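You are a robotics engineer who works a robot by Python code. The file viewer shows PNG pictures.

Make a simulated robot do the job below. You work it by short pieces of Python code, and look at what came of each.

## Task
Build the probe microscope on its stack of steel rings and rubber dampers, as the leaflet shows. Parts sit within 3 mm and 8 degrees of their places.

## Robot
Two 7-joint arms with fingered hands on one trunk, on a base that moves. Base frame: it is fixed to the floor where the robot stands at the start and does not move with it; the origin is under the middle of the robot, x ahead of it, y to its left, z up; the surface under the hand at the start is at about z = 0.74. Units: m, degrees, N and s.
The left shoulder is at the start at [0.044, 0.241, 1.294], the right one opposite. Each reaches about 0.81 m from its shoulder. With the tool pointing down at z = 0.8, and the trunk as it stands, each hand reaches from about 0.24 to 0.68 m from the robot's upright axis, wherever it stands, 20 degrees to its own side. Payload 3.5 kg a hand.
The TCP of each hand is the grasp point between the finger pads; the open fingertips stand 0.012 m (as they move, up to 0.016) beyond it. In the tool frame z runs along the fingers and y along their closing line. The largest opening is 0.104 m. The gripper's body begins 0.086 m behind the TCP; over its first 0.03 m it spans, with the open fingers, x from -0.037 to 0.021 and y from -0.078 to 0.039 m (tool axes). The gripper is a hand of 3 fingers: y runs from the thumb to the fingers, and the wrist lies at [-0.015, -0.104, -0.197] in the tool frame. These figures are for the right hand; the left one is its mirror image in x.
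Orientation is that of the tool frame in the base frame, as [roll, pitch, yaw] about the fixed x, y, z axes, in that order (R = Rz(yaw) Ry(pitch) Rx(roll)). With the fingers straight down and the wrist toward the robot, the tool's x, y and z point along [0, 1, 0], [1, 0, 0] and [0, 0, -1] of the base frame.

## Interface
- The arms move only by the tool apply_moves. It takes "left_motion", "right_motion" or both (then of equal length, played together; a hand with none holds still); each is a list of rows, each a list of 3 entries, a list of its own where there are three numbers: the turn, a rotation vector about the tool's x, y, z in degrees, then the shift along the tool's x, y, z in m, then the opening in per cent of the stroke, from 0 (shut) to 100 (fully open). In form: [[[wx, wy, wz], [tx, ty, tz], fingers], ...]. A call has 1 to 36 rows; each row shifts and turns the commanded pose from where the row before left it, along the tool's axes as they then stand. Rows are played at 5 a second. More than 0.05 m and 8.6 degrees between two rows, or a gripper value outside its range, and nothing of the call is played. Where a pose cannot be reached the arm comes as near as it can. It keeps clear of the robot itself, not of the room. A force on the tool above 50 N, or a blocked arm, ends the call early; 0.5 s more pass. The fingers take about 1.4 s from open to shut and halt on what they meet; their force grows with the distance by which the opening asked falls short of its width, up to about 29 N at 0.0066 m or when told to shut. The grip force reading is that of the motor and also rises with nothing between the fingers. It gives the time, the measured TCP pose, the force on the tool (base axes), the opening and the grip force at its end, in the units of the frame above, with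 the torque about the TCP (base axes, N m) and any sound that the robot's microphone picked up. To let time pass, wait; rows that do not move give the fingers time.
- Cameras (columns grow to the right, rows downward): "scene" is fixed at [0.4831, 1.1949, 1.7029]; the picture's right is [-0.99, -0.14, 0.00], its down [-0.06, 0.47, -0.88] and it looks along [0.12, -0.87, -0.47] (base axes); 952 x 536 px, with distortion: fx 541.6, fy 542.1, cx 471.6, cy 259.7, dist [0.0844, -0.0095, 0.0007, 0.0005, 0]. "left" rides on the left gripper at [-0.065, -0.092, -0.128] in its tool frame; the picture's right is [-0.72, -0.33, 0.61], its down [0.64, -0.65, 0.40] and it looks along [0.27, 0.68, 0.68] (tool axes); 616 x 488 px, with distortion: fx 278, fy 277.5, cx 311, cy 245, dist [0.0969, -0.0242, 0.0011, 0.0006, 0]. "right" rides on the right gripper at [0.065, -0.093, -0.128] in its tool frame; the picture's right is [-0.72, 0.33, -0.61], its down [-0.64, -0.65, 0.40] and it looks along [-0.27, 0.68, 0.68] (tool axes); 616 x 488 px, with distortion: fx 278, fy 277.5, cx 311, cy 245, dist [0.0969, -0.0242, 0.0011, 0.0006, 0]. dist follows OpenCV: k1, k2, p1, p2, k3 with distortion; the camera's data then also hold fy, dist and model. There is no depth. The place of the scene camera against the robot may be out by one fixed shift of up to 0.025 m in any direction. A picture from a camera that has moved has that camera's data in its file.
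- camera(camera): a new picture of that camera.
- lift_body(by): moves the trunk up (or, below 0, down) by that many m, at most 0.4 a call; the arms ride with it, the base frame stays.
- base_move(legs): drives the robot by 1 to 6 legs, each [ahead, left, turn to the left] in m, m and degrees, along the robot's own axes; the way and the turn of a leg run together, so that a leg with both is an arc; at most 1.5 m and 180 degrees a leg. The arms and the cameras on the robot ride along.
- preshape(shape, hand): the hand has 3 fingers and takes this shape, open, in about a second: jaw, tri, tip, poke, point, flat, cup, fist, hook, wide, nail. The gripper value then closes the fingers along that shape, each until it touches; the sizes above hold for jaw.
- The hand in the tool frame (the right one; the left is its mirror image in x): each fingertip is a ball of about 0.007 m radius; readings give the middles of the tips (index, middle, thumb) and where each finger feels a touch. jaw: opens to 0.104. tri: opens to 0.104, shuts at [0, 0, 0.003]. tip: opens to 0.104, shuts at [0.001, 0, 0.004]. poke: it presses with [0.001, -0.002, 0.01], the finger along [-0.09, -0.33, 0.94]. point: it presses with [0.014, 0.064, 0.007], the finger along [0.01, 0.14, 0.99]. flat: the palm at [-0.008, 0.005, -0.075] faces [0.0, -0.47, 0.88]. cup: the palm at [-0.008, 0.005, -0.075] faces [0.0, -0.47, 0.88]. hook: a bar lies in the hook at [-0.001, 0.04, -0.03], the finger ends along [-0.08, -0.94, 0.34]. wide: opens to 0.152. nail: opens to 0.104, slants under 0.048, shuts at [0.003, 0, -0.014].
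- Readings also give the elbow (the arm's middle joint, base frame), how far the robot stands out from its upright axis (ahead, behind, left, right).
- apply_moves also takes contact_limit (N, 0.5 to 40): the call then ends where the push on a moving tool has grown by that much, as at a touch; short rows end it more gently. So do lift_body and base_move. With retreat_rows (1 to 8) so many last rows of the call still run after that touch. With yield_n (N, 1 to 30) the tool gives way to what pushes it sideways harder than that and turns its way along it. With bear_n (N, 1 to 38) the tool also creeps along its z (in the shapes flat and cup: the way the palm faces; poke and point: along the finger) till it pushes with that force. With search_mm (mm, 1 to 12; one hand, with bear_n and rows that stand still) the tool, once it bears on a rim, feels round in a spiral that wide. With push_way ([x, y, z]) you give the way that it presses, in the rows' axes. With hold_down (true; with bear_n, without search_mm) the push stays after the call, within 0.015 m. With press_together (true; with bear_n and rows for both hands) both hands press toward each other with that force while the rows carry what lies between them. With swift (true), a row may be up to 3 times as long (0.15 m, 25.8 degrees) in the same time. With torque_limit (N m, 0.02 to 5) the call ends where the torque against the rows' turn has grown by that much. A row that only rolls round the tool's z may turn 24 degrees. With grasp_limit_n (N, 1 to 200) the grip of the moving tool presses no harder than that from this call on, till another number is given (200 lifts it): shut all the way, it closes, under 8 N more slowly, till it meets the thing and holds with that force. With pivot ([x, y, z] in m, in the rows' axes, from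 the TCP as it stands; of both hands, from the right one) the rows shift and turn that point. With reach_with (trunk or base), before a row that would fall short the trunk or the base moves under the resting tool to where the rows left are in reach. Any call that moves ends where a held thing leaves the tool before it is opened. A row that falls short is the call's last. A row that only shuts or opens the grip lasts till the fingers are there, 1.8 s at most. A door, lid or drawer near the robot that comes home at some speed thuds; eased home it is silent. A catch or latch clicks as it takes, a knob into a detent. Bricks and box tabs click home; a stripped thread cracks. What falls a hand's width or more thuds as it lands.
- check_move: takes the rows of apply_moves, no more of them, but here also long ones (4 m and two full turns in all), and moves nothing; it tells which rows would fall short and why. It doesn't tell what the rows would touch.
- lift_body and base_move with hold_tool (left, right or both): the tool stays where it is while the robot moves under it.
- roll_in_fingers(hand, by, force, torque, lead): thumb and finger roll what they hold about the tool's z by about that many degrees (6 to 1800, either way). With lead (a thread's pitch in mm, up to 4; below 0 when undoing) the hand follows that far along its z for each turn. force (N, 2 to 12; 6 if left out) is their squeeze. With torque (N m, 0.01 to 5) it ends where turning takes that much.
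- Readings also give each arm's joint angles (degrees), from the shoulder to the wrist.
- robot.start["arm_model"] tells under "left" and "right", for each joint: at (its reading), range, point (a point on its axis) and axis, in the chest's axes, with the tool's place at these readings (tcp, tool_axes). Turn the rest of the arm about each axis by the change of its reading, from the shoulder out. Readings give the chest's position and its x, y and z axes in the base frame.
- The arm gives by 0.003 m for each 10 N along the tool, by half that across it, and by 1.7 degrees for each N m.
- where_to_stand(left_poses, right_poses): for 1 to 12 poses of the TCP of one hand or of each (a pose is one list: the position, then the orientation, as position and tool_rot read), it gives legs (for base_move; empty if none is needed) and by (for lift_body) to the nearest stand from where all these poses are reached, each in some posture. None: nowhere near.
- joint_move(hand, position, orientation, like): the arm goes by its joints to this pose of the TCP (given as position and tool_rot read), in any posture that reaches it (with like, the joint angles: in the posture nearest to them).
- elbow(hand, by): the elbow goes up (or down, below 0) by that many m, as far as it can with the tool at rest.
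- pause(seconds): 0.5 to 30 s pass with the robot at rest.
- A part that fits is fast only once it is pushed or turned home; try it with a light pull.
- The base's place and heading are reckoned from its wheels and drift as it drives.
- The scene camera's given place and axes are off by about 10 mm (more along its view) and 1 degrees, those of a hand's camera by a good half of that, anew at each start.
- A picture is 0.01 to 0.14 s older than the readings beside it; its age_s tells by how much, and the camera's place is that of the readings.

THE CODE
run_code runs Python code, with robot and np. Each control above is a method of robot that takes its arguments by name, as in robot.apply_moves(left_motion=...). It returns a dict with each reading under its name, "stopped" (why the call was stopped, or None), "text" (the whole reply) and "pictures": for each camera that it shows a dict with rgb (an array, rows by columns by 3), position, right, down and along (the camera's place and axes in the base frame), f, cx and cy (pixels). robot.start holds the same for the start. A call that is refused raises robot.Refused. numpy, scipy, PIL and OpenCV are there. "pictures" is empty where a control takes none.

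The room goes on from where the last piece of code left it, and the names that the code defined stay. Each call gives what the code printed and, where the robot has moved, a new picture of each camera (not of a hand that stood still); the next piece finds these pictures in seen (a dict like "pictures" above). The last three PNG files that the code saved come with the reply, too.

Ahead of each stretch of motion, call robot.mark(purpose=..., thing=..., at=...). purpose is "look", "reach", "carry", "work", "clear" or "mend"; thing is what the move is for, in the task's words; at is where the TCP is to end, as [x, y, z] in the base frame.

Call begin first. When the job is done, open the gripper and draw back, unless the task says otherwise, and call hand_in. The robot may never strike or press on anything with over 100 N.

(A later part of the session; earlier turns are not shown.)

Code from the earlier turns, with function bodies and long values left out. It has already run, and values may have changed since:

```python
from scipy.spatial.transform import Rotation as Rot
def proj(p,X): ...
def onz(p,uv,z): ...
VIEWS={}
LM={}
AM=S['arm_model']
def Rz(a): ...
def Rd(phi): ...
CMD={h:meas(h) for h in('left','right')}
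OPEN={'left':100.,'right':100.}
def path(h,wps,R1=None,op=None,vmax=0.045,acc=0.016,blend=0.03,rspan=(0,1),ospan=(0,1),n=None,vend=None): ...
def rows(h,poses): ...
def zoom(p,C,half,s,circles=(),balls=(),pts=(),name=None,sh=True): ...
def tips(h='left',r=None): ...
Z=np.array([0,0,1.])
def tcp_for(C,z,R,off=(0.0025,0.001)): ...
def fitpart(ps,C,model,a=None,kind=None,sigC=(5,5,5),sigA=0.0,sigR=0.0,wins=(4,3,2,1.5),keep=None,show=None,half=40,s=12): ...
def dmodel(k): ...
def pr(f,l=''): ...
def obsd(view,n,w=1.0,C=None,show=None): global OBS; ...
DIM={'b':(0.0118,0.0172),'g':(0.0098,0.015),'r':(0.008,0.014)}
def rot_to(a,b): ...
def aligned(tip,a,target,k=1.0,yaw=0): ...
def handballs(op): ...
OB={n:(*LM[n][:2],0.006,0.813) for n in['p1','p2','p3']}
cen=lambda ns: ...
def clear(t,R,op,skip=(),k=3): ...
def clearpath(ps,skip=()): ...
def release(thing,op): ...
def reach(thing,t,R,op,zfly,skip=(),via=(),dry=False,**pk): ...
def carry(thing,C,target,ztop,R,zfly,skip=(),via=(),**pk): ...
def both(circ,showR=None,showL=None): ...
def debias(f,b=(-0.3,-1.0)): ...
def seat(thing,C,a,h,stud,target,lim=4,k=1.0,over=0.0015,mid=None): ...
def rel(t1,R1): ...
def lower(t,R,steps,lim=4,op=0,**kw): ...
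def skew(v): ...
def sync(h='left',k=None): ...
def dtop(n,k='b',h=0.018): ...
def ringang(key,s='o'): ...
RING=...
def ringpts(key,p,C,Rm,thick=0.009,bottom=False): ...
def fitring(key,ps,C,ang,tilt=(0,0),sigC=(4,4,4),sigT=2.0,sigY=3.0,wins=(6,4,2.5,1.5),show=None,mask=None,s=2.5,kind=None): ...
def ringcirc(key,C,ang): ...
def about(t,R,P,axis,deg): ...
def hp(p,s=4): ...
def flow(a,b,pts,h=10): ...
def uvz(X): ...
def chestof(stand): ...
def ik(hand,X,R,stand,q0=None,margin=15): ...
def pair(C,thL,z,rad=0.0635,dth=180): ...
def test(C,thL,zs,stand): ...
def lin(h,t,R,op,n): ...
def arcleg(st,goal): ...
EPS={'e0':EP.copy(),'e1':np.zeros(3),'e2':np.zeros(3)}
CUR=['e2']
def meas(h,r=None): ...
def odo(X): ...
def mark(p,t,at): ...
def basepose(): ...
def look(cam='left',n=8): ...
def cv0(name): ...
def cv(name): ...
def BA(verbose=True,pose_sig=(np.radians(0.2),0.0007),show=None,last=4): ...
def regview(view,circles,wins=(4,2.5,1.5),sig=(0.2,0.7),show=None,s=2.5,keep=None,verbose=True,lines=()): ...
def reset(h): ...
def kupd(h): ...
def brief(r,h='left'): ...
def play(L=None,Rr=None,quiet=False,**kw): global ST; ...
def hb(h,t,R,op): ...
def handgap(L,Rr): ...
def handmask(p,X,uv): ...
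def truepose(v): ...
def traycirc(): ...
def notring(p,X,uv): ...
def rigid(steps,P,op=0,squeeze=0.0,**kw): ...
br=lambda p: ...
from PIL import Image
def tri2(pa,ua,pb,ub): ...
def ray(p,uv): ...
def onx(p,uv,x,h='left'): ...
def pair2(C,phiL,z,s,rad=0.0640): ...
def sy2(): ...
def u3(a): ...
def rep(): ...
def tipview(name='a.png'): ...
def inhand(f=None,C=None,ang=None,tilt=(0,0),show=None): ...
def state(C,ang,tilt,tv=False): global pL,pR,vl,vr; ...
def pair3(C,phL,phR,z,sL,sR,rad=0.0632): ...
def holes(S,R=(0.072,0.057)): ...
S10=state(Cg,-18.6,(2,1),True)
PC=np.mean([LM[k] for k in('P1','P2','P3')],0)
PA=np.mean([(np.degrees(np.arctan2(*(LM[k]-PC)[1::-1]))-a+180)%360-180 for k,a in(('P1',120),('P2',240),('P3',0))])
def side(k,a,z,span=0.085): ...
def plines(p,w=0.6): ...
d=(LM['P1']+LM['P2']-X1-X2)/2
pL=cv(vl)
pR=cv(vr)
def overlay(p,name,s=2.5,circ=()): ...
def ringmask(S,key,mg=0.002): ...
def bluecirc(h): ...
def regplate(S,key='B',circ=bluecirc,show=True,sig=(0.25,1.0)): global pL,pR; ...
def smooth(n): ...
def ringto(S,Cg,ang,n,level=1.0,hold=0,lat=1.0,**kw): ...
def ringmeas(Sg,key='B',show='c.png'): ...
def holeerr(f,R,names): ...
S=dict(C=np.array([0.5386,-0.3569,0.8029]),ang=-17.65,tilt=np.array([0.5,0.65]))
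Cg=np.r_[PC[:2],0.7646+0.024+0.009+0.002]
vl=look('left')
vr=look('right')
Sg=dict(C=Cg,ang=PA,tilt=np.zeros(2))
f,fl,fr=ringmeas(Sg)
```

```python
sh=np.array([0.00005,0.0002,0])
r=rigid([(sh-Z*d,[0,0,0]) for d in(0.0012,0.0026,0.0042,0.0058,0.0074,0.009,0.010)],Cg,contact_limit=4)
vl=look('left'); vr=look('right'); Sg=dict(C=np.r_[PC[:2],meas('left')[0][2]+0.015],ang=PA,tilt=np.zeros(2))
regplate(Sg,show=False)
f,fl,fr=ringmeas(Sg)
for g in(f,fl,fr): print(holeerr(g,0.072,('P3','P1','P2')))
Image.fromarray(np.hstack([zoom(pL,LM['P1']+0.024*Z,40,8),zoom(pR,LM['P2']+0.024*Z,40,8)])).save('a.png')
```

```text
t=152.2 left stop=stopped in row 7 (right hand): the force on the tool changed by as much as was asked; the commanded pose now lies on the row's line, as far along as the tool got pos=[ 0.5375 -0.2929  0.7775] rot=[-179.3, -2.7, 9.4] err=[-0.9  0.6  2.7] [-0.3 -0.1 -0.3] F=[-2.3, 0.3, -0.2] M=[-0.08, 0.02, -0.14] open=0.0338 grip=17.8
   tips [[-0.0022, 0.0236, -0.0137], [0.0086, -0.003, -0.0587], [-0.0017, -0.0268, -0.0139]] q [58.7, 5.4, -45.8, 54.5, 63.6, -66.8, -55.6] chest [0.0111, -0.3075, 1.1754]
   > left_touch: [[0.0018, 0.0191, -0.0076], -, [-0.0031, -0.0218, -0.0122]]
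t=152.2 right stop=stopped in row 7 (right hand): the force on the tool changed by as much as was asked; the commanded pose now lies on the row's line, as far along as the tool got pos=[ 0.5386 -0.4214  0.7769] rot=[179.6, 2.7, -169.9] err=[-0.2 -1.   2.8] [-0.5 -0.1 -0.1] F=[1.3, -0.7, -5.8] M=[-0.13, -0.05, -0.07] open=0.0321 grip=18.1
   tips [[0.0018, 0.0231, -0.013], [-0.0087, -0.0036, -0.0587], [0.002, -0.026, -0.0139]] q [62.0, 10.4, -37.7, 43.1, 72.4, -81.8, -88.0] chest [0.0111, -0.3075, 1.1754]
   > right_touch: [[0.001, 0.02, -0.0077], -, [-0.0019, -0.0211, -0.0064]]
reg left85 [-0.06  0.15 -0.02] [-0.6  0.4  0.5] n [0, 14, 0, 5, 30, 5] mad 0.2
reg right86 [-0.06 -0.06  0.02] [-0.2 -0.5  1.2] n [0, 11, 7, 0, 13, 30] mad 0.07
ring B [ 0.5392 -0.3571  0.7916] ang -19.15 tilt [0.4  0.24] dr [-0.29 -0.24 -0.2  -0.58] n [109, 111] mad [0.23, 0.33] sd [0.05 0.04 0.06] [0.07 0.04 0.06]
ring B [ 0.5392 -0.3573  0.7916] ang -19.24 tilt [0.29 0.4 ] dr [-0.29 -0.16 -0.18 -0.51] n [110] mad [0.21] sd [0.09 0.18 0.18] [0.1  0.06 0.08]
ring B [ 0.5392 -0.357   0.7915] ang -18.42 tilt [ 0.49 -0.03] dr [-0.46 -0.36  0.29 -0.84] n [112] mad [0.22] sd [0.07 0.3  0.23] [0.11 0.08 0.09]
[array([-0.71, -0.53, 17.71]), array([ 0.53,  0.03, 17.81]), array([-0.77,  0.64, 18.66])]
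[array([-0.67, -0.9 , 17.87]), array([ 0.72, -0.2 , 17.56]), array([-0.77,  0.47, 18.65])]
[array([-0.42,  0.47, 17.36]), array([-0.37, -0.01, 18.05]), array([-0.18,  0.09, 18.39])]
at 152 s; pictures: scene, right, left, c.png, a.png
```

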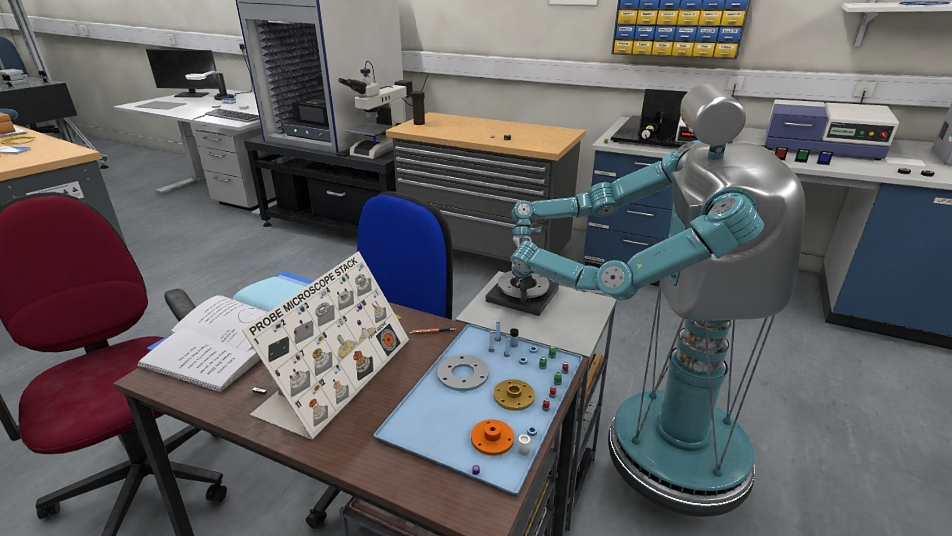

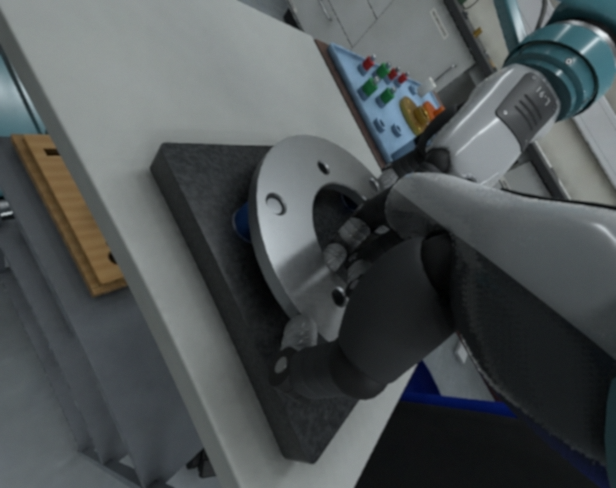

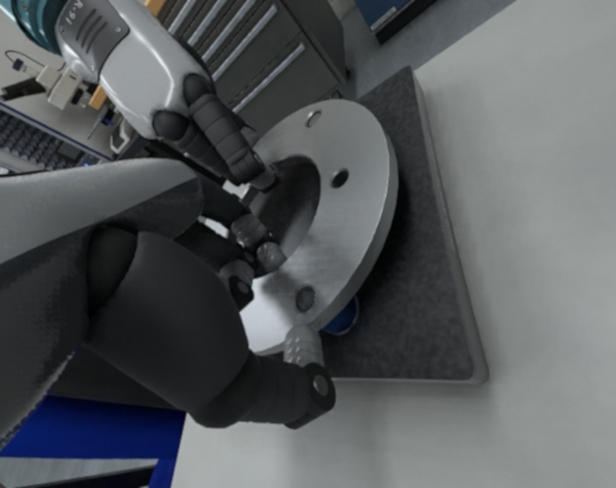

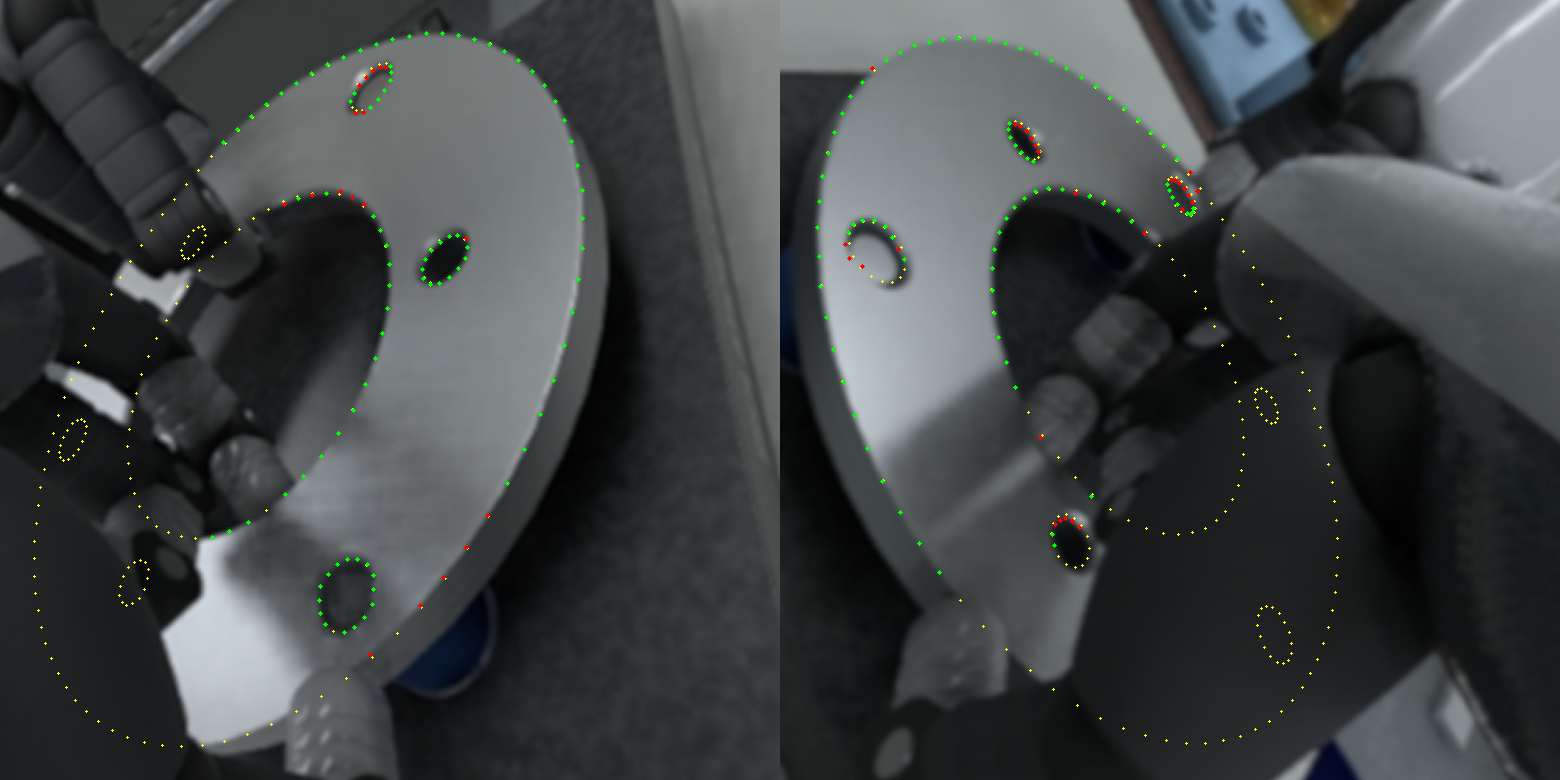

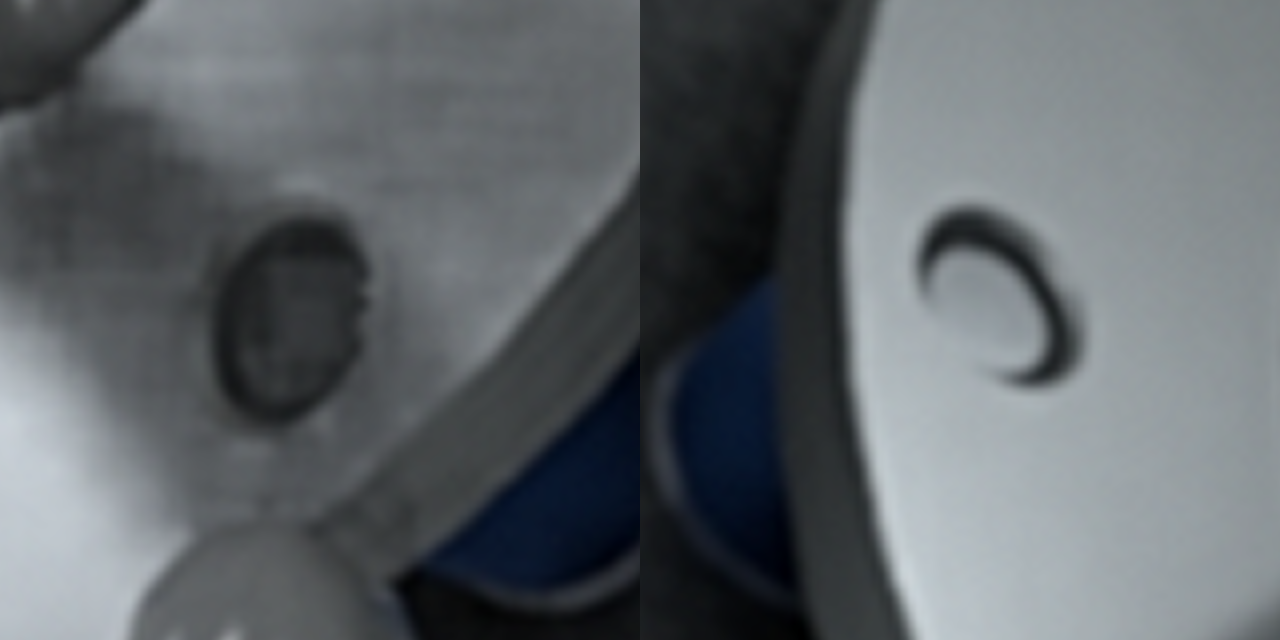

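```python
def margin(q):
    rg=np.array(AM['left']['range']); return np.minimum(q-rg[:,0],rg[:,1]-q).min()
def scan(stand,X,phis):
    out=[]
    for ph in phis:
        q,e,el=ik('left',np.array(X),Rd(ph),stand); out.append(f'{ph}:{"X" if e>0.5 else int(margin(q))}/{int(q[3])}')
    return ' '.join(out)
for stand in((-0.019,-0.167,-30.7,-0.12),(-0.005,-0.150,-25,-0.12)):
    print(stand,uvz([stand[0],stand[1],0]))
    for n,X in(('S',(0.6713,0.0758,0.74)),('Y',(0.528,0.141,0.762)),('O',(0.5652,0.2897,0.766)),('w',(0.49,0.314,0.772)),('v',(0.5886,0.3886,0.753)),('p1',(0.6076,-0.035,0.79)),('g3',(0.419,0.074,0.763)),('r3',(0.4456,0.175,0.762)),('PC',(0.539,-0.357,0.80)),('PC',(0.539,-0.357,0.91)),('Gfar',(0.552,-0.413,0.80))):
        print('  ',n,scan(stand,X,range(-105,61,15)))
```

```text
(-0.019, -0.167, -30.7, -0.12) [[ 0.03  -0.165  0.   ]]
   S -105:X/11 -90:X/11 -75:29/31 -60:47/50 -45:56/63 -30:60/72 -15:57/78 0:53/83 15:48/84 30:41/83 45:34/80 60:26/73
   Y -105:40/68 -90:41/74 -75:9/81 -60:36/89 -45:38/96 -30:40/103 -15:35/108 0:30/113 15:27/116 30:27/116 45:27/115 60:17/112
   O -105:X/11 -90:X/11 -75:X/11 -60:30/38 -45:36/54 -30:43/66 -15:48/75 0:49/83 15:51/89 30:44/92 45:40/93 60:34/92
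   w -105:X/11 -90:18/32 -75:18/45 -60:23/56 -45:29/66 -30:35/76 -15:42/85 0:45/92 15:42/98 30:39/102 45:37/104 60:34/104
   v -105:X/11 -90:X/11 -75:X/11 -60:X/11 -45:X/11 -30:X/11 -15:17/19 0:43/45 15:54/56 30:58/63 45:54/66 60:49/65
   p1 -105:29/65 -90:40/74 -75:50/83 -60:52/91 -45:45/98 -30:40/103 -15:36/107 0:35/108 15:28/108 30:22/105 45:14/100 60:14/94
   g3 -105:16/104 -90:14/109 -75:24/113 -60:25/118 -45:20/123 -30:15/128 -15:11/132 0:8/135 15:6/137 30:6/137 45:7/136 60:10/133
   r3 -105:14/83 -90:14/88 -75:30/93 -60:14/99 -45:13/105 -30:32/111 -15:27/116 0:22/121 15:18/125 30:16/127 45:16/127 60:17/126
   PC -105:41/64 -90:43/74 -75:43/82 -60:44/87 -45:41/90 -30:36/90 -15:28/88 0:20/83 15:17/76 30:12/67 45:7/55 60:7/38
   PC -105:28/75 -90:32/84 -75:34/91 -60:32/96 -45:30/99 -30:22/99 -15:13/97 0:13/93 15:5/86 30:1/77 45:0/67 60:X/48
   Gfar -105:30/43 -90:35/57 -75:36/66 -60:36/72 -45:34/75 -30:35/75 -15:31/71 0:16/65 15:15/55 30:13/39 45:X/11 60:X/11
(-0.005, -0.15, -25, -0.12) [[ 0.039 -0.145  0.   ]]
   S -105:X/11 -90:X/11 -75:35/37 -60:48/54 -45:57/65 -30:60/74 -15:56/80 0:49/83 15:44/84 30:39/82 45:32/78 60:25/71
   Y -105:37/72 -90:46/79 -75:36/86 -60:14/93 -45:29/100 -30:26/106 -15:31/112 0:28/115 15:26/117 30:25/118 45:23/116 60:13/113
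   O -105:X/11 -90:X/11 -75:25/36 -60:32/52 -45:38/64 -30:44/74 -15:48/82 0:50/89 15:46/94 30:43/97 45:38/97 60:30/95
   w -105:15/41 -90:25/49 -75:22/58 -60:25/67 -45:31/76 -30:38/84 -15:42/92 0:43/99 15:39/104 30:35/108 45:34/109 60:30/109
   v -105:X/11 -90:X/11 -75:X/11 -60:X/11 -45:X/11 -30:10/12 -15:42/44 0:55/57 15:58/66 30:55/71 45:50/73 60:45/72
   p1 -105:27/64 -90:35/74 -75:43/83 -60:48/91 -45:45/98 -30:40/103 -15:37/106 0:33/107 15:27/105 30:21/102 45:14/97 60:14/90
   g3 -105:35/107 -90:29/112 -75:27/116 -60:22/121 -45:17/126 -30:12/131 -15:9/134 0:6/137 15:5/138 30:6/137 45:8/135 60:8/132
   r3 -105:16/89 -90:13/93 -75:14/98 -60:18/104 -45:17/110 -30:27/116 -15:21/121 0:18/125 15:15/128 30:14/129 45:14/129 60:16/127
   PC -105:31/54 -90:36/66 -75:36/74 -60:34/80 -45:35/82 -30:34/82 -15:33/79 0:22/74 15:14/65 30:13/53 45:9/35 60:X/15
   PC -105:36/66 -90:37/76 -75:36/84 -60:32/89 -45:33/91 -30:26/91 -15:17/89 0:13/83 15:13/75 30:0/65 45:X/51 60:6/32
   Gfar -105:X/12 -90:23/43 -75:25/55 -60:27/62 -45:25/65 -30:22/64 -15:21/59 0:15/50 15:8/35 30:X/19 45:X/19 60:X/18
at 152 s; pictures: none, as the robot has not moved
```

```python
reset('left'); reset('right')
tl0,RL=CMD['left']; tr0,RR=CMD['right']
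mark('clear','big steel ring',tl0+0.06*Z)
r=play([(tl0,RL,0)]*2+[(tl0,RL,46)],[(tr0-0.0015*Z,RR,0)]*2+[(tr0-0.0015*Z,RR,46)])
for h in('left','right'):
    T=tips(h); print(h,np.linalg.norm(T[[0,2],:2]-PC[:2],axis=1),T[[0,2],2])
```

```text
t=154.0 left stop=None pos=[ 0.5386 -0.2923  0.7779] rot=[-179.2, -2.9, 9.6] err=[1.1 0.6 0.4] [ 0.1 -0.2  0.2] F=[0.5, -0.7, -0.7] M=[0.0, -0.01, -0.01] open=0.0488 grip=0.0
   tips [[-0.0014, 0.0318, -0.0127], [0.0099, -0.0043, -0.0479], [-0.0015, -0.0328, -0.0141]] q [58.9, 5.3, -45.8, 54.2, 63.5, -66.7, -55.4] chest [0.0108, -0.3075, 1.1754]
   > left_mean force: [-1.25, 0.32, -0.12]
t=154.0 right stop=None pos=[ 0.5377 -0.4204  0.7762] rot=[179.0, 2.8, -169.8] err=[-0.9  1.   0.8] [0.6 0.  0.1] F=[-0.4, 0.1, -0.2] M=[-0.01, -0.02, 0.01] open=0.0481 grip=0.0
   tips [[0.0014, 0.0312, -0.0142], [-0.009, -0.0046, -0.0481], [0.0008, -0.032, -0.0135]] q [61.7, 10.4, -37.4, 42.8, 72.8, -81.7, -88.7] chest [0.0108, -0.3075, 1.1754]
   > right_mean force: [0.69, 0.1, -0.29]
left [0.0331 0.097 ] [0.7901 0.7924]
right [0.0344 0.0953] [0.7909 0.7891]
at 154 s; pictures: scene, right, left
```

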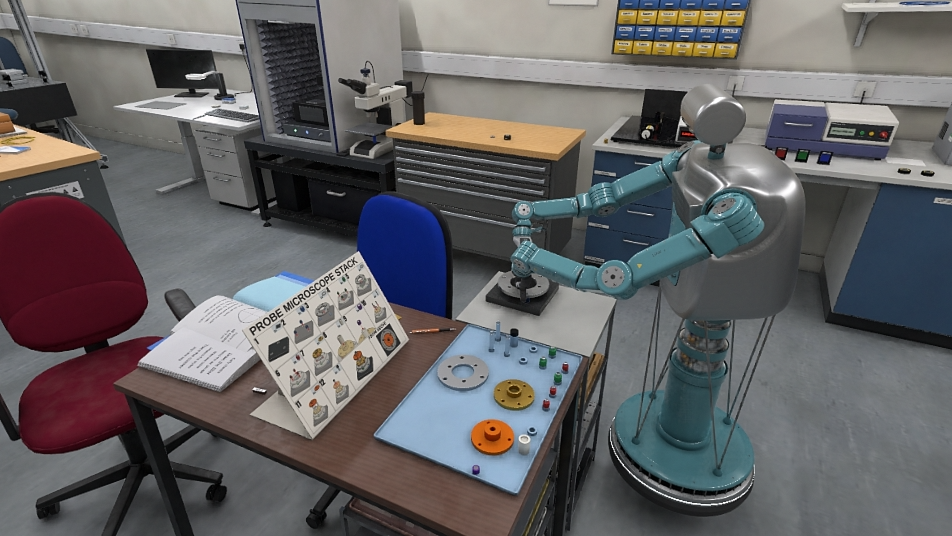

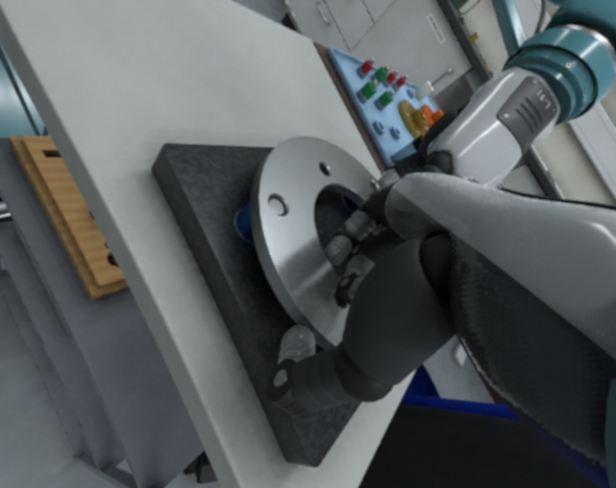

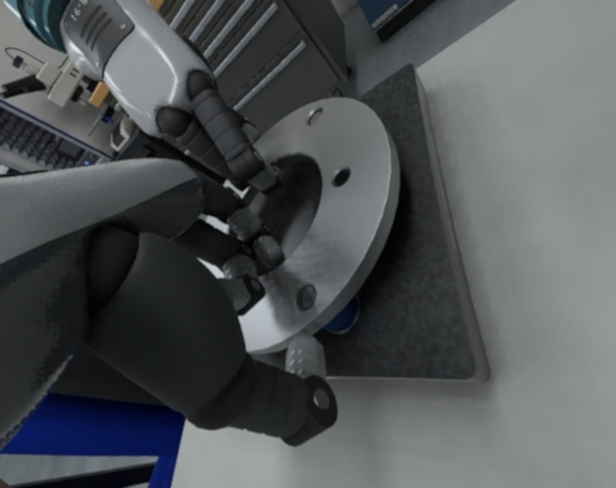

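```python
reset('left'); reset('right')
bp=basepose(); goal=(-0.019,-0.167,-30.7)
def fromgoal(t,R):
    Q=Rz(bp[2]-goal[2]); return Q@(np.array(t)-[goal[0],goal[1],0])+[bp[0],bp[1],0],Q@R
RSIDE=Rz(36)@Rot.from_euler('y',-24,degrees=True).as_matrix()@Rd(0); TSIDE=np.array([0.475,-0.528,0.900])
tr,RR=fromgoal(TSIDE,RSIDE); tl,RL=fromgoal([0.4355,-0.036,0.86],Rd(-62))
tl0=CMD['left'][0]; tr0=CMD['right'][0]
L=path('left',[tl0+0.075*Z,tl],RL,46,blend=0.04,acc=0.009,rspan=(0.15,0.9)); n=len(L)
Rr=path('right',[tr0+0.06*Z,tr0+[0.005,0,0.10],tr],RR,15,blend=0.03,acc=0.008,vmax=0.012,rspan=(0.3,1),ospan=(0.3,0.7),n=n)
print(n,[np.round(p[0]-tl0,3).tolist() for p in L[:5]],[np.round(p[0]-tr0,3).tolist() for p in Rr[:6]])
print(handgap(L,Rr))
print(robot.check_move(left_motion=rows('left',L),right_motion=rows('right',Rr))['text'])
print([np.degrees(Rot.from_matrix(a[1].T@b[1]).magnitude()).round(1) for a,b in zip(Rr[:-1],Rr[1:])])
```

```text
16 [[0.0, 0.0, 0.006], [0.0, 0.0, 0.02], [-0.0, 0.0, 0.043], [-0.009, 0.012, 0.069], [-0.033, 0.043, 0.076]] [[0.0, 0.0, 0.005], [0.0, 0.0, 0.016], [0.0, 0.0, 0.027], [0.0, 0.0, 0.038], [0.0, 0.0, 0.049], [0.001, 0.0, 0.06]]
[ 22.  22.  25.  42.  73. 111. 153. 198. 241. 283. 324. 360. 388. 407. 417. 421.]
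every row is in reach
left fingertips at the last pose, as now bent (base frame): [[0.301, 0.022, 0.874], [0.276, 0.048, 0.909], [0.247, 0.054, 0.875]]
right fingertips at the last pose, as now bent (base frame): [[0.573, -0.338, 0.925], [0.565, -0.385, 0.942], [0.552, -0.392, 0.899]]
[np.float64(0.0), np.float64(0.0), np.float64(0.0), np.float64(0.0), np.float64(3.8), np.float64(3.8), np.float64(3.8), np.float64(3.8), np.float64(3.8), np.float64(3.8), np.float64(3.8), np.float64(3.8), np.float64(3.8), np.float64(3.8), np.float64(1.5)]
at 154 s; pictures: scene
```

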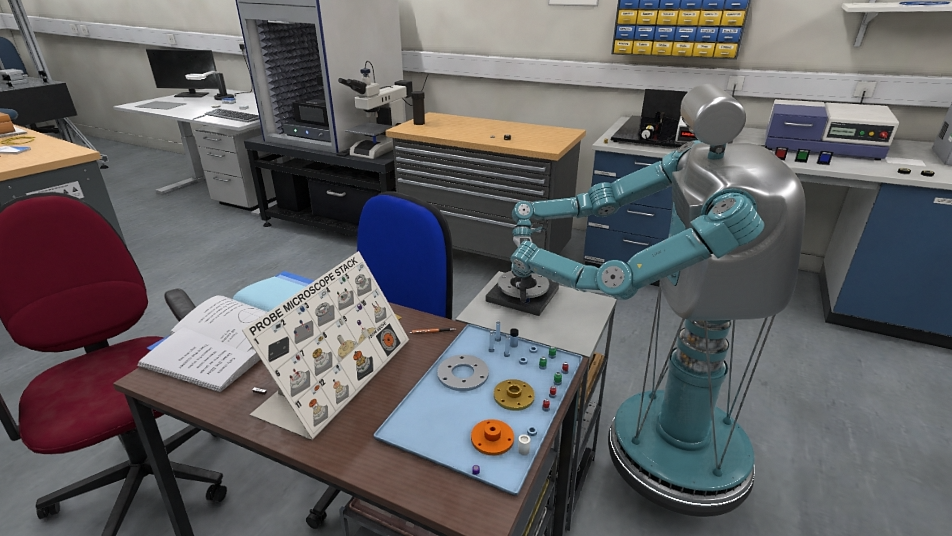

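```python
mark('clear','big steel ring',tl)
r=play(L,Rr)
mark('reach','green damper',[0.4355,-0.036,0.764])
leg=arcleg(basepose(),goal); print(leg)
ST=robot.base_move(legs=[leg]); print(ST['stopped'],basepose())
ST=robot.preshape(shape='jaw',hand='left'); OPEN['left']=100
EPS['e4']=EPS['e3'].copy(); CUR[0]='e4'; reset('left'); reset('right'); brief(ST,'left'); brief(ST,'right')
vl=look('left'); vr=look('right'); pL=cv(vl); pR=cv(vr)
```

```text
t=157.6 left stop=None pos=[0.2837 0.0353 0.8608] rot=[-179.9, -0.1, 59.4] err=[-0.2 -2.7  0.8] [0.1 0.  0.2] F=[-0.5, -0.3, -0.1] M=[0.0, 0.0, -0.01] open=0.0488 grip=0.1
   tips [[-0.0014, 0.0318, -0.0127], [0.0092, -0.0038, -0.0486], [-0.0015, -0.0328, -0.0141]] q [-37.2, 54.0, 34.1, 137.9, 66.9, -60.1, -9.9] chest [0.0107, -0.3076, 1.1754]
t=157.6 right stop=None pos=[ 0.5706 -0.3629  0.8999] rot=[156.2, -0.2, 157.3] err=[-0.6  0.5 -0.1] [-0.1  0.3  0.1] F=[0.6, 0.7, 0.9] M=[-0.04, 0.02, 0.01] open=0.0143 grip=0.1
   tips [[0.0027, 0.0147, -0.0133], [-0.0086, -0.0029, -0.0466], [0.0033, -0.016, -0.0143]] q [51.1, 13.4, -23.4, 74.0, 71.6, -66.9, -49.5] chest [0.0107, -0.3076, 1.1754]
[-0.01872391499792724, 0.14315047459731853, -30.991046829818377]
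None (np.float64(-0.019033649152717342), np.float64(-0.1699819078997603), np.float64(-30.408953170181622))
t=160.6 left stop=None pos=[ 0.4326 -0.0356  0.8609] rot=[-179.8, 0.0, 28.6] err=[0. 0. 0.] [0. 0. 0.] F=[-0.7, 0.6, 0.0] M=[-0.01, -0.02, 0.01] open=0.0934 grip=0.1
   tips [[-0.0059, 0.056, 0.003], [0.0108, 0.0529, 0.0037], [-0.0016, -0.0573, 0.0019]] q [-37.1, 54.0, 34.0, 138.0, 66.8, -60.2, -9.7] chest [0.0219, -0.1944, 1.1734]
t=160.6 right stop=None pos=[ 0.4762 -0.5274  0.9006] rot=[156.1, -0.1, 126.6] err=[0. 0. 0.] [0. 0. 0.] F=[0.0, -1.4, -1.2] M=[-0.01, 0.01, -0.02] open=0.0143 grip=0.0
   tips [[0.0027, 0.0147, -0.0133], [-0.0086, -0.0029, -0.0466], [0.0033, -0.016, -0.0143]] q [51.1, 13.4, -23.4, 74.0, 71.6, -66.9, -49.6] chest [0.0219, -0.1944, 1.1734]
at 169 s; pictures: scene, right, left
```

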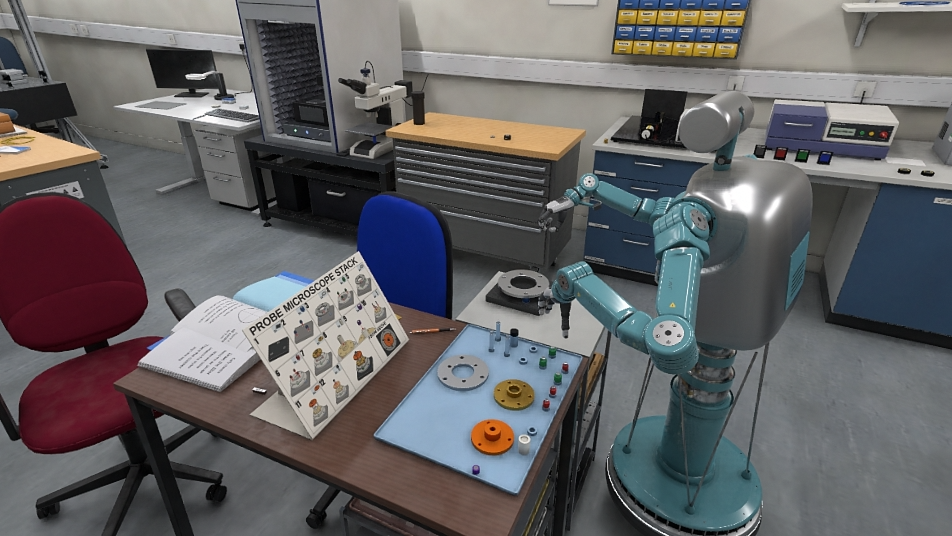

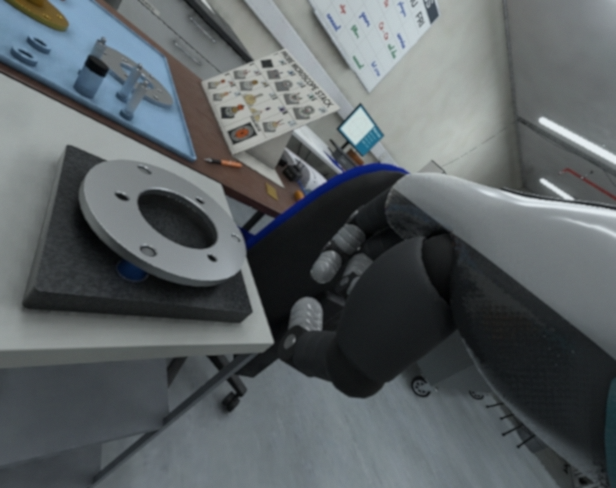

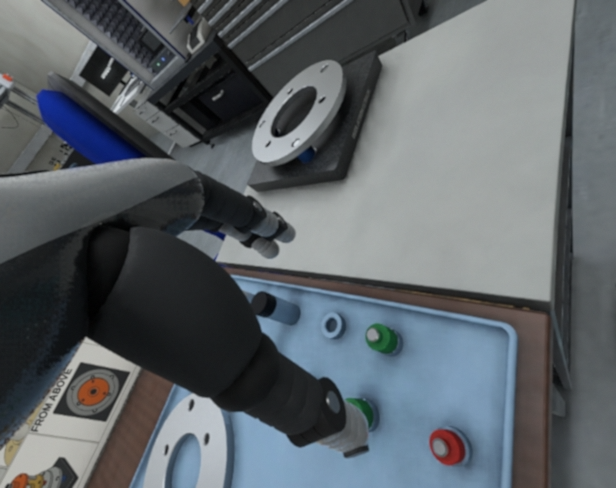

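```python
r1=robot.camera(camera='right'); r2=robot.camera(camera='right'); print(r1.get('time_s'),r2.get('time_s'),r1['text'][:200])
BZ=0.7916; BC=np.r_[PC[:2],BZ]; BAng=PA
vl=look('left',4); vr=look('right',4); pL=cv(vl); pR=cv(vr)
names=['g2c','g1c','r1c']; uv=[(376,335),(355,410),(443,447)]
for n,q in zip(names,uv): print(n,(onz(pL,[q],LM[n][2]+0.004)[0]-LM[n]).round(4))
fr=fitring('B',[pR],BC,BAng,sigT=0.2,sigC=(10,10,0.3),wins=(10,6,4,2.5,1.5),show='a.png')
fl=fitring('B',[pL],BC,BAng,sigT=0.2,sigC=(10,10,0.3),wins=(8,6,4,2.5,1.5),show='b.png')
print(fr['C']-BC,fl['C']-BC)
```

```text
None None taken
g2c [-0.0039  0.0008  0.004 ]
g1c [-0.0088 -0.0019  0.004 ]
r1c [-0.0037  0.0006  0.004 ]
ring B [ 0.5393 -0.3556  0.7918] ang -19.06 tilt [0.22 0.05] dr [ 0.13 -0.31 -0.1  -0.75] n [225] mad [0.21] sd [0.21 0.21 0.2 ] [0.05 0.06 0.08]
ring B [ 0.539  -0.3545  0.7914] ang -18.79 tilt [-0.06 -0.04] dr [ 0.05 -0.55  0.36 -0.19] n [222] mad [0.13] sd [0.25 0.44 0.22] [0.06 0.05 0.11]
[-0.0001  0.0015  0.0002] [-0.0005  0.0026 -0.0002]
at 176 s; pictures: a.png, b.png
```

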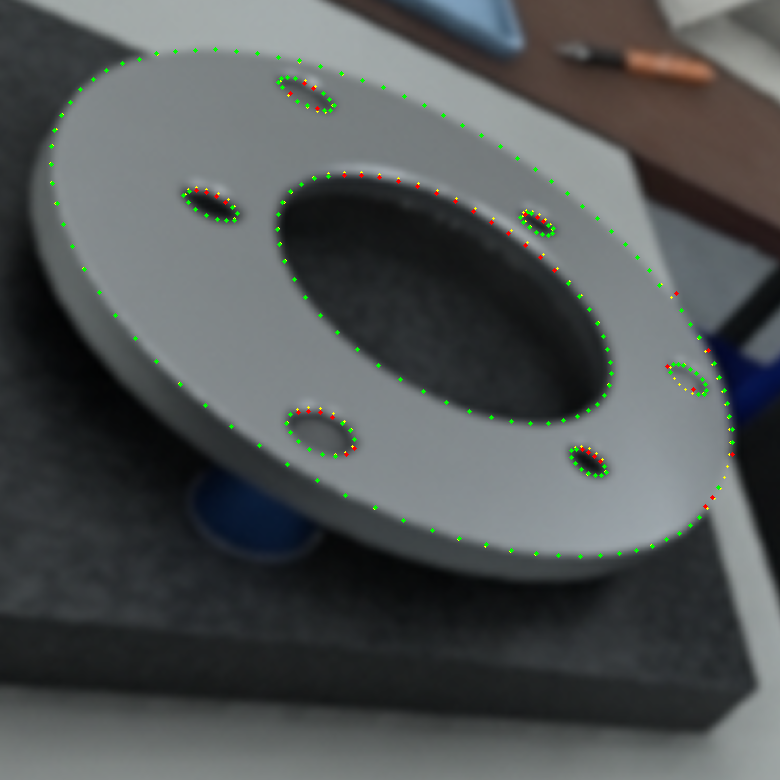

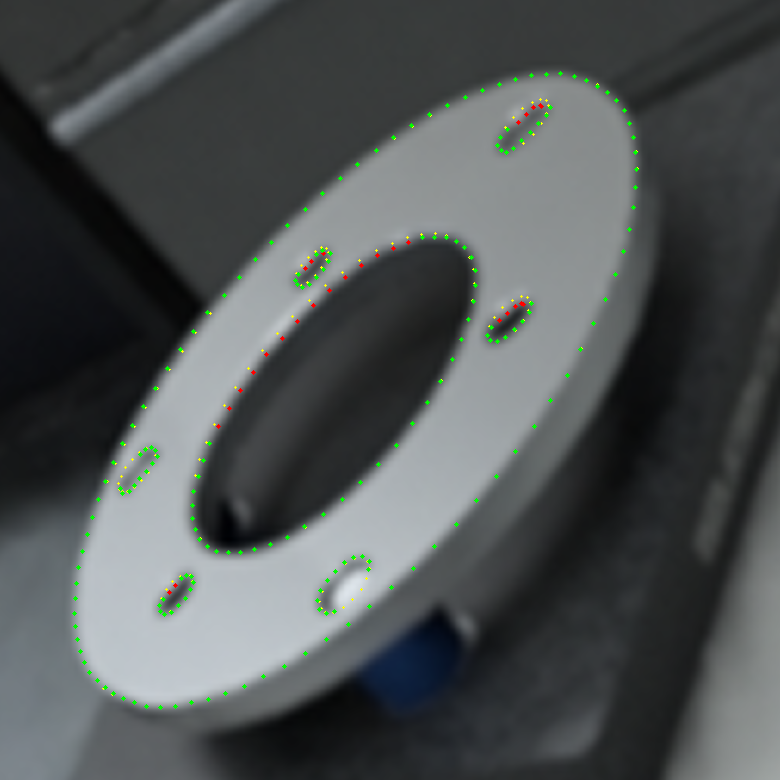

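```python
ks=[k for k in VIEWS if k.startswith('right')][-2:]; kl=[k for k in VIEWS if k.startswith('left')][-2:]; print(ks,kl)
a,b=cv(ks[0]),cv(ks[1]); H=holes(dict(C=fr['C'],ang=fr['ang']))
print(flow(a,b,proj(b,np.array(H)),10).round(2)); print(flow(a,b,[(30,300),(68,150),(95,65),(320,265),(292,341)],10).round(2))
a,b=cv(kl[0]),cv(kl[1]); print(flow(a,b,list(proj(b,np.array(H))[:3])+[(376,335),(443,447),(333,400),(283,232),(345,178)],10).round(2))
```

```text
['right88', 'right90'] ['left87', 'left89']
[[ 0.    0.03  1.  ]
 [ 0.01  0.    1.  ]
 [-0.   -0.01  1.  ]
 [ 0.    0.01  1.  ]
 [ 0.    0.    1.  ]
 [-0.01  0.01  1.  ]]
[[-0.03 -0.03  1.  ]
 [-0.    0.    1.  ]
 [-0.01 -0.    1.  ]
 [-0.01 -0.01  1.  ]
 [-0.02  0.01  1.  ]]
[[-0.01 -0.03  1.  ]
 [-0.01  0.    1.  ]
 [-0.   -0.02  1.  ]
 [-0.01  0.02  1.  ]
 [-0.03 -0.01  1.  ]
 [-0.02  0.03  1.  ]
 [ 0.    0.    1.  ]
 [-0.    0.02  1.  ]]
at 176 s; pictures: none, as the robot has not moved
```

```python
P_=[];Q_=[]
for n,off in(('g2',(-0.003,0.001)),('r1',(-0.003,0.001))):
    f=fitpart([pL],LM[n+'c']+[off[0],off[1],0],dmodel(n[0]),kind=n[0],sigC=(5,5,0.3),sigR=0.4,show='a.png' if n=='g2' else 'b.png'); pr(f,n); print(f['C']-LM[n+'c']); P_.append(f['C'][:2]); Q_.append(LM[n+'c'][:2])
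P_+=[fl['C'][:2],fr['C'][:2]]; Q_+=[BC[:2],BC[:2]]
def fitepoch(P_,Q_,ep):
    P_=np.array(P_);Q_=np.array(Q_); pm,qm=P_.mean(0),Q_.mean(0); A=P_-pm;B=Q_-qm
    th=np.arctan2((A[:,0]*B[:,1]-A[:,1]*B[:,0]).sum(),(A*B).sum()); R2=Rz(np.degrees(th))[:2,:2]; d=qm-R2@pm
    print('res',((P_@R2.T+d-Q_)*1e3).round(1).tolist(),np.degrees(th)); e=EPS[ep]; EPS[ep]=np.r_[R2@e[:2]+d,e[2]+th]
fitepoch(P_,Q_,'e4'); print(EPS['e4']); reset('left'); reset('right')
```

```text
g2 [ 0.433  -0.0354  0.7691] tilt [-0.  0.] dr 0.06 n [45] mad 0.18 sd [0.16 0.08 0.3 ] [0. 0.]
[-0.0025  0.0008 -0.0001]
r1 [0.3973 0.0256 0.7675] tilt [-0.  0.] dr -0.13 n [46] mad 0.15 sd [0.1  0.04 0.3 ] [0. 0.]
[-0.0028  0.0006 -0.    ]
res [[0.0, -0.3], [0.1, -0.2], [-0.3, 0.8], [0.1, -0.3]] -0.412222628415923
[ 0.01    0.0005 -0.0108]
at 176 s; pictures: a.png, b.png
```

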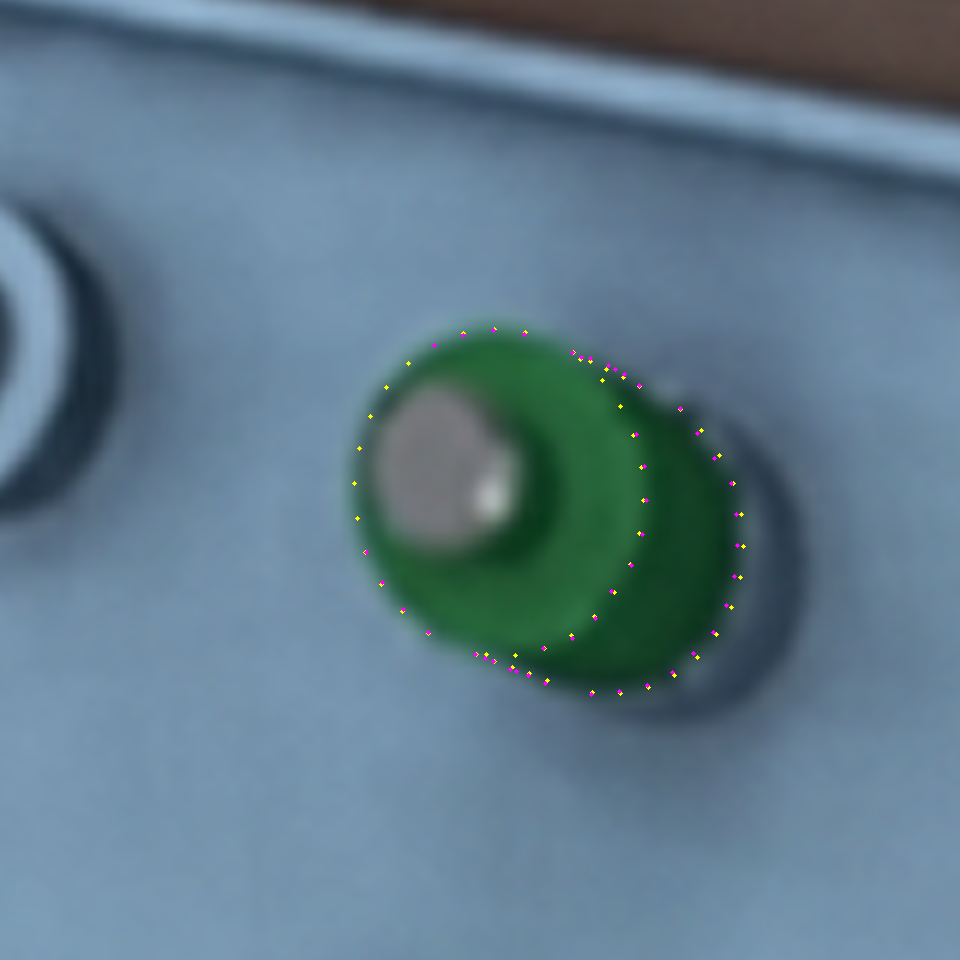

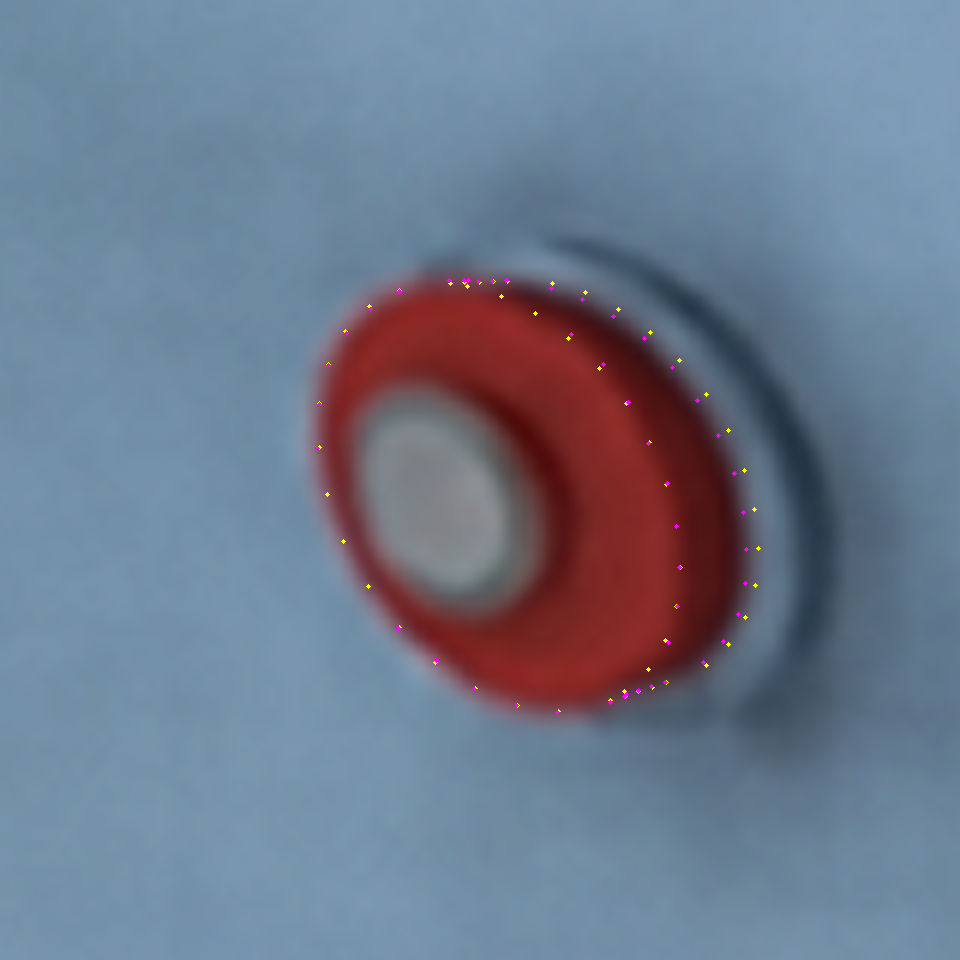

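```python
for k in('B','d1','d2','d3'): OB.pop(k,None)
OB['ST']=(PC[0],PC[1],0.085,0.792)
for k in('g1','g2','g3','r1','r2','r3'): OB[k]=(LM[k+'c'][0],LM[k+'c'][1],OB[k][2],OB[k][3])
for k in('p1','p2','p3','k'): OB[k]=(LM[k][0],LM[k][1],OB[k][2],OB[k][3])
OB['w']=(LM['w'][0],LM['w'][1],0.013,0.783)
DIM['r']=(0.0079,0.0125); DIM['g']=(0.0098,0.0148)
GH=[BC+0.057*u3(BAng+60+120*k) for k in range(3)]; print(GH)
R=Rd(-62); C=LM['g2c']; t=tcp_for(C,C[2]-0.0025,R,(0.003,0.0005))
ps=path('left',[t],R,38,acc=0.011,vend=0.008,ospan=(0,0.6)); print(len(ps),clearpath(ps,['g2']))
mark('reach','green damper',t); r=play(ps)
v=look('left',3); f=obsd(v,'g2',show='a.png'); t,R=meas('left'); print((R.T@(f['C']-t)*1e3).round(1))
```

```text
[array([ 0.5822, -0.3194,  0.7916]), array([ 0.4854, -0.339 ,  0.7916]), array([ 0.5507, -0.413 ,  0.7916])]
7 [(18.7, 'r1'), (28.3, 'g1'), (60.7, 'g3'), (62.8, 'k')]
t=178.0 left stop=None pos=[ 0.4311 -0.0369  0.7665] rot=[-179.8, 0.0, 28.6] err=[-1.6  0.3 -0.1] [ 0.2  0.1 -0. ] F=[-0.2, 0.5, 0.4] M=[-0.02, -0.01, 0.03] open=0.0358 grip=0.1
   tips [[-0.0063, 0.0208, 0.003], [0.0117, 0.0264, 0.0047], [-0.0003, -0.0223, 0.0019]] q [-33.0, 50.3, 15.5, 126.6, 57.1, -48.0, -16.4] chest [0.0219, -0.1944, 1.1734]
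g2 left91 [ 0.4369 -0.0363  0.7691] tilt [-0. -0.] dr 0.19 n [42] mad 0.11 sd [0.25 0.12 0.29] [0. 0.]
[ 5.4  2.2 -2.6]
at 178 s; pictures: scene, left, a.png
```

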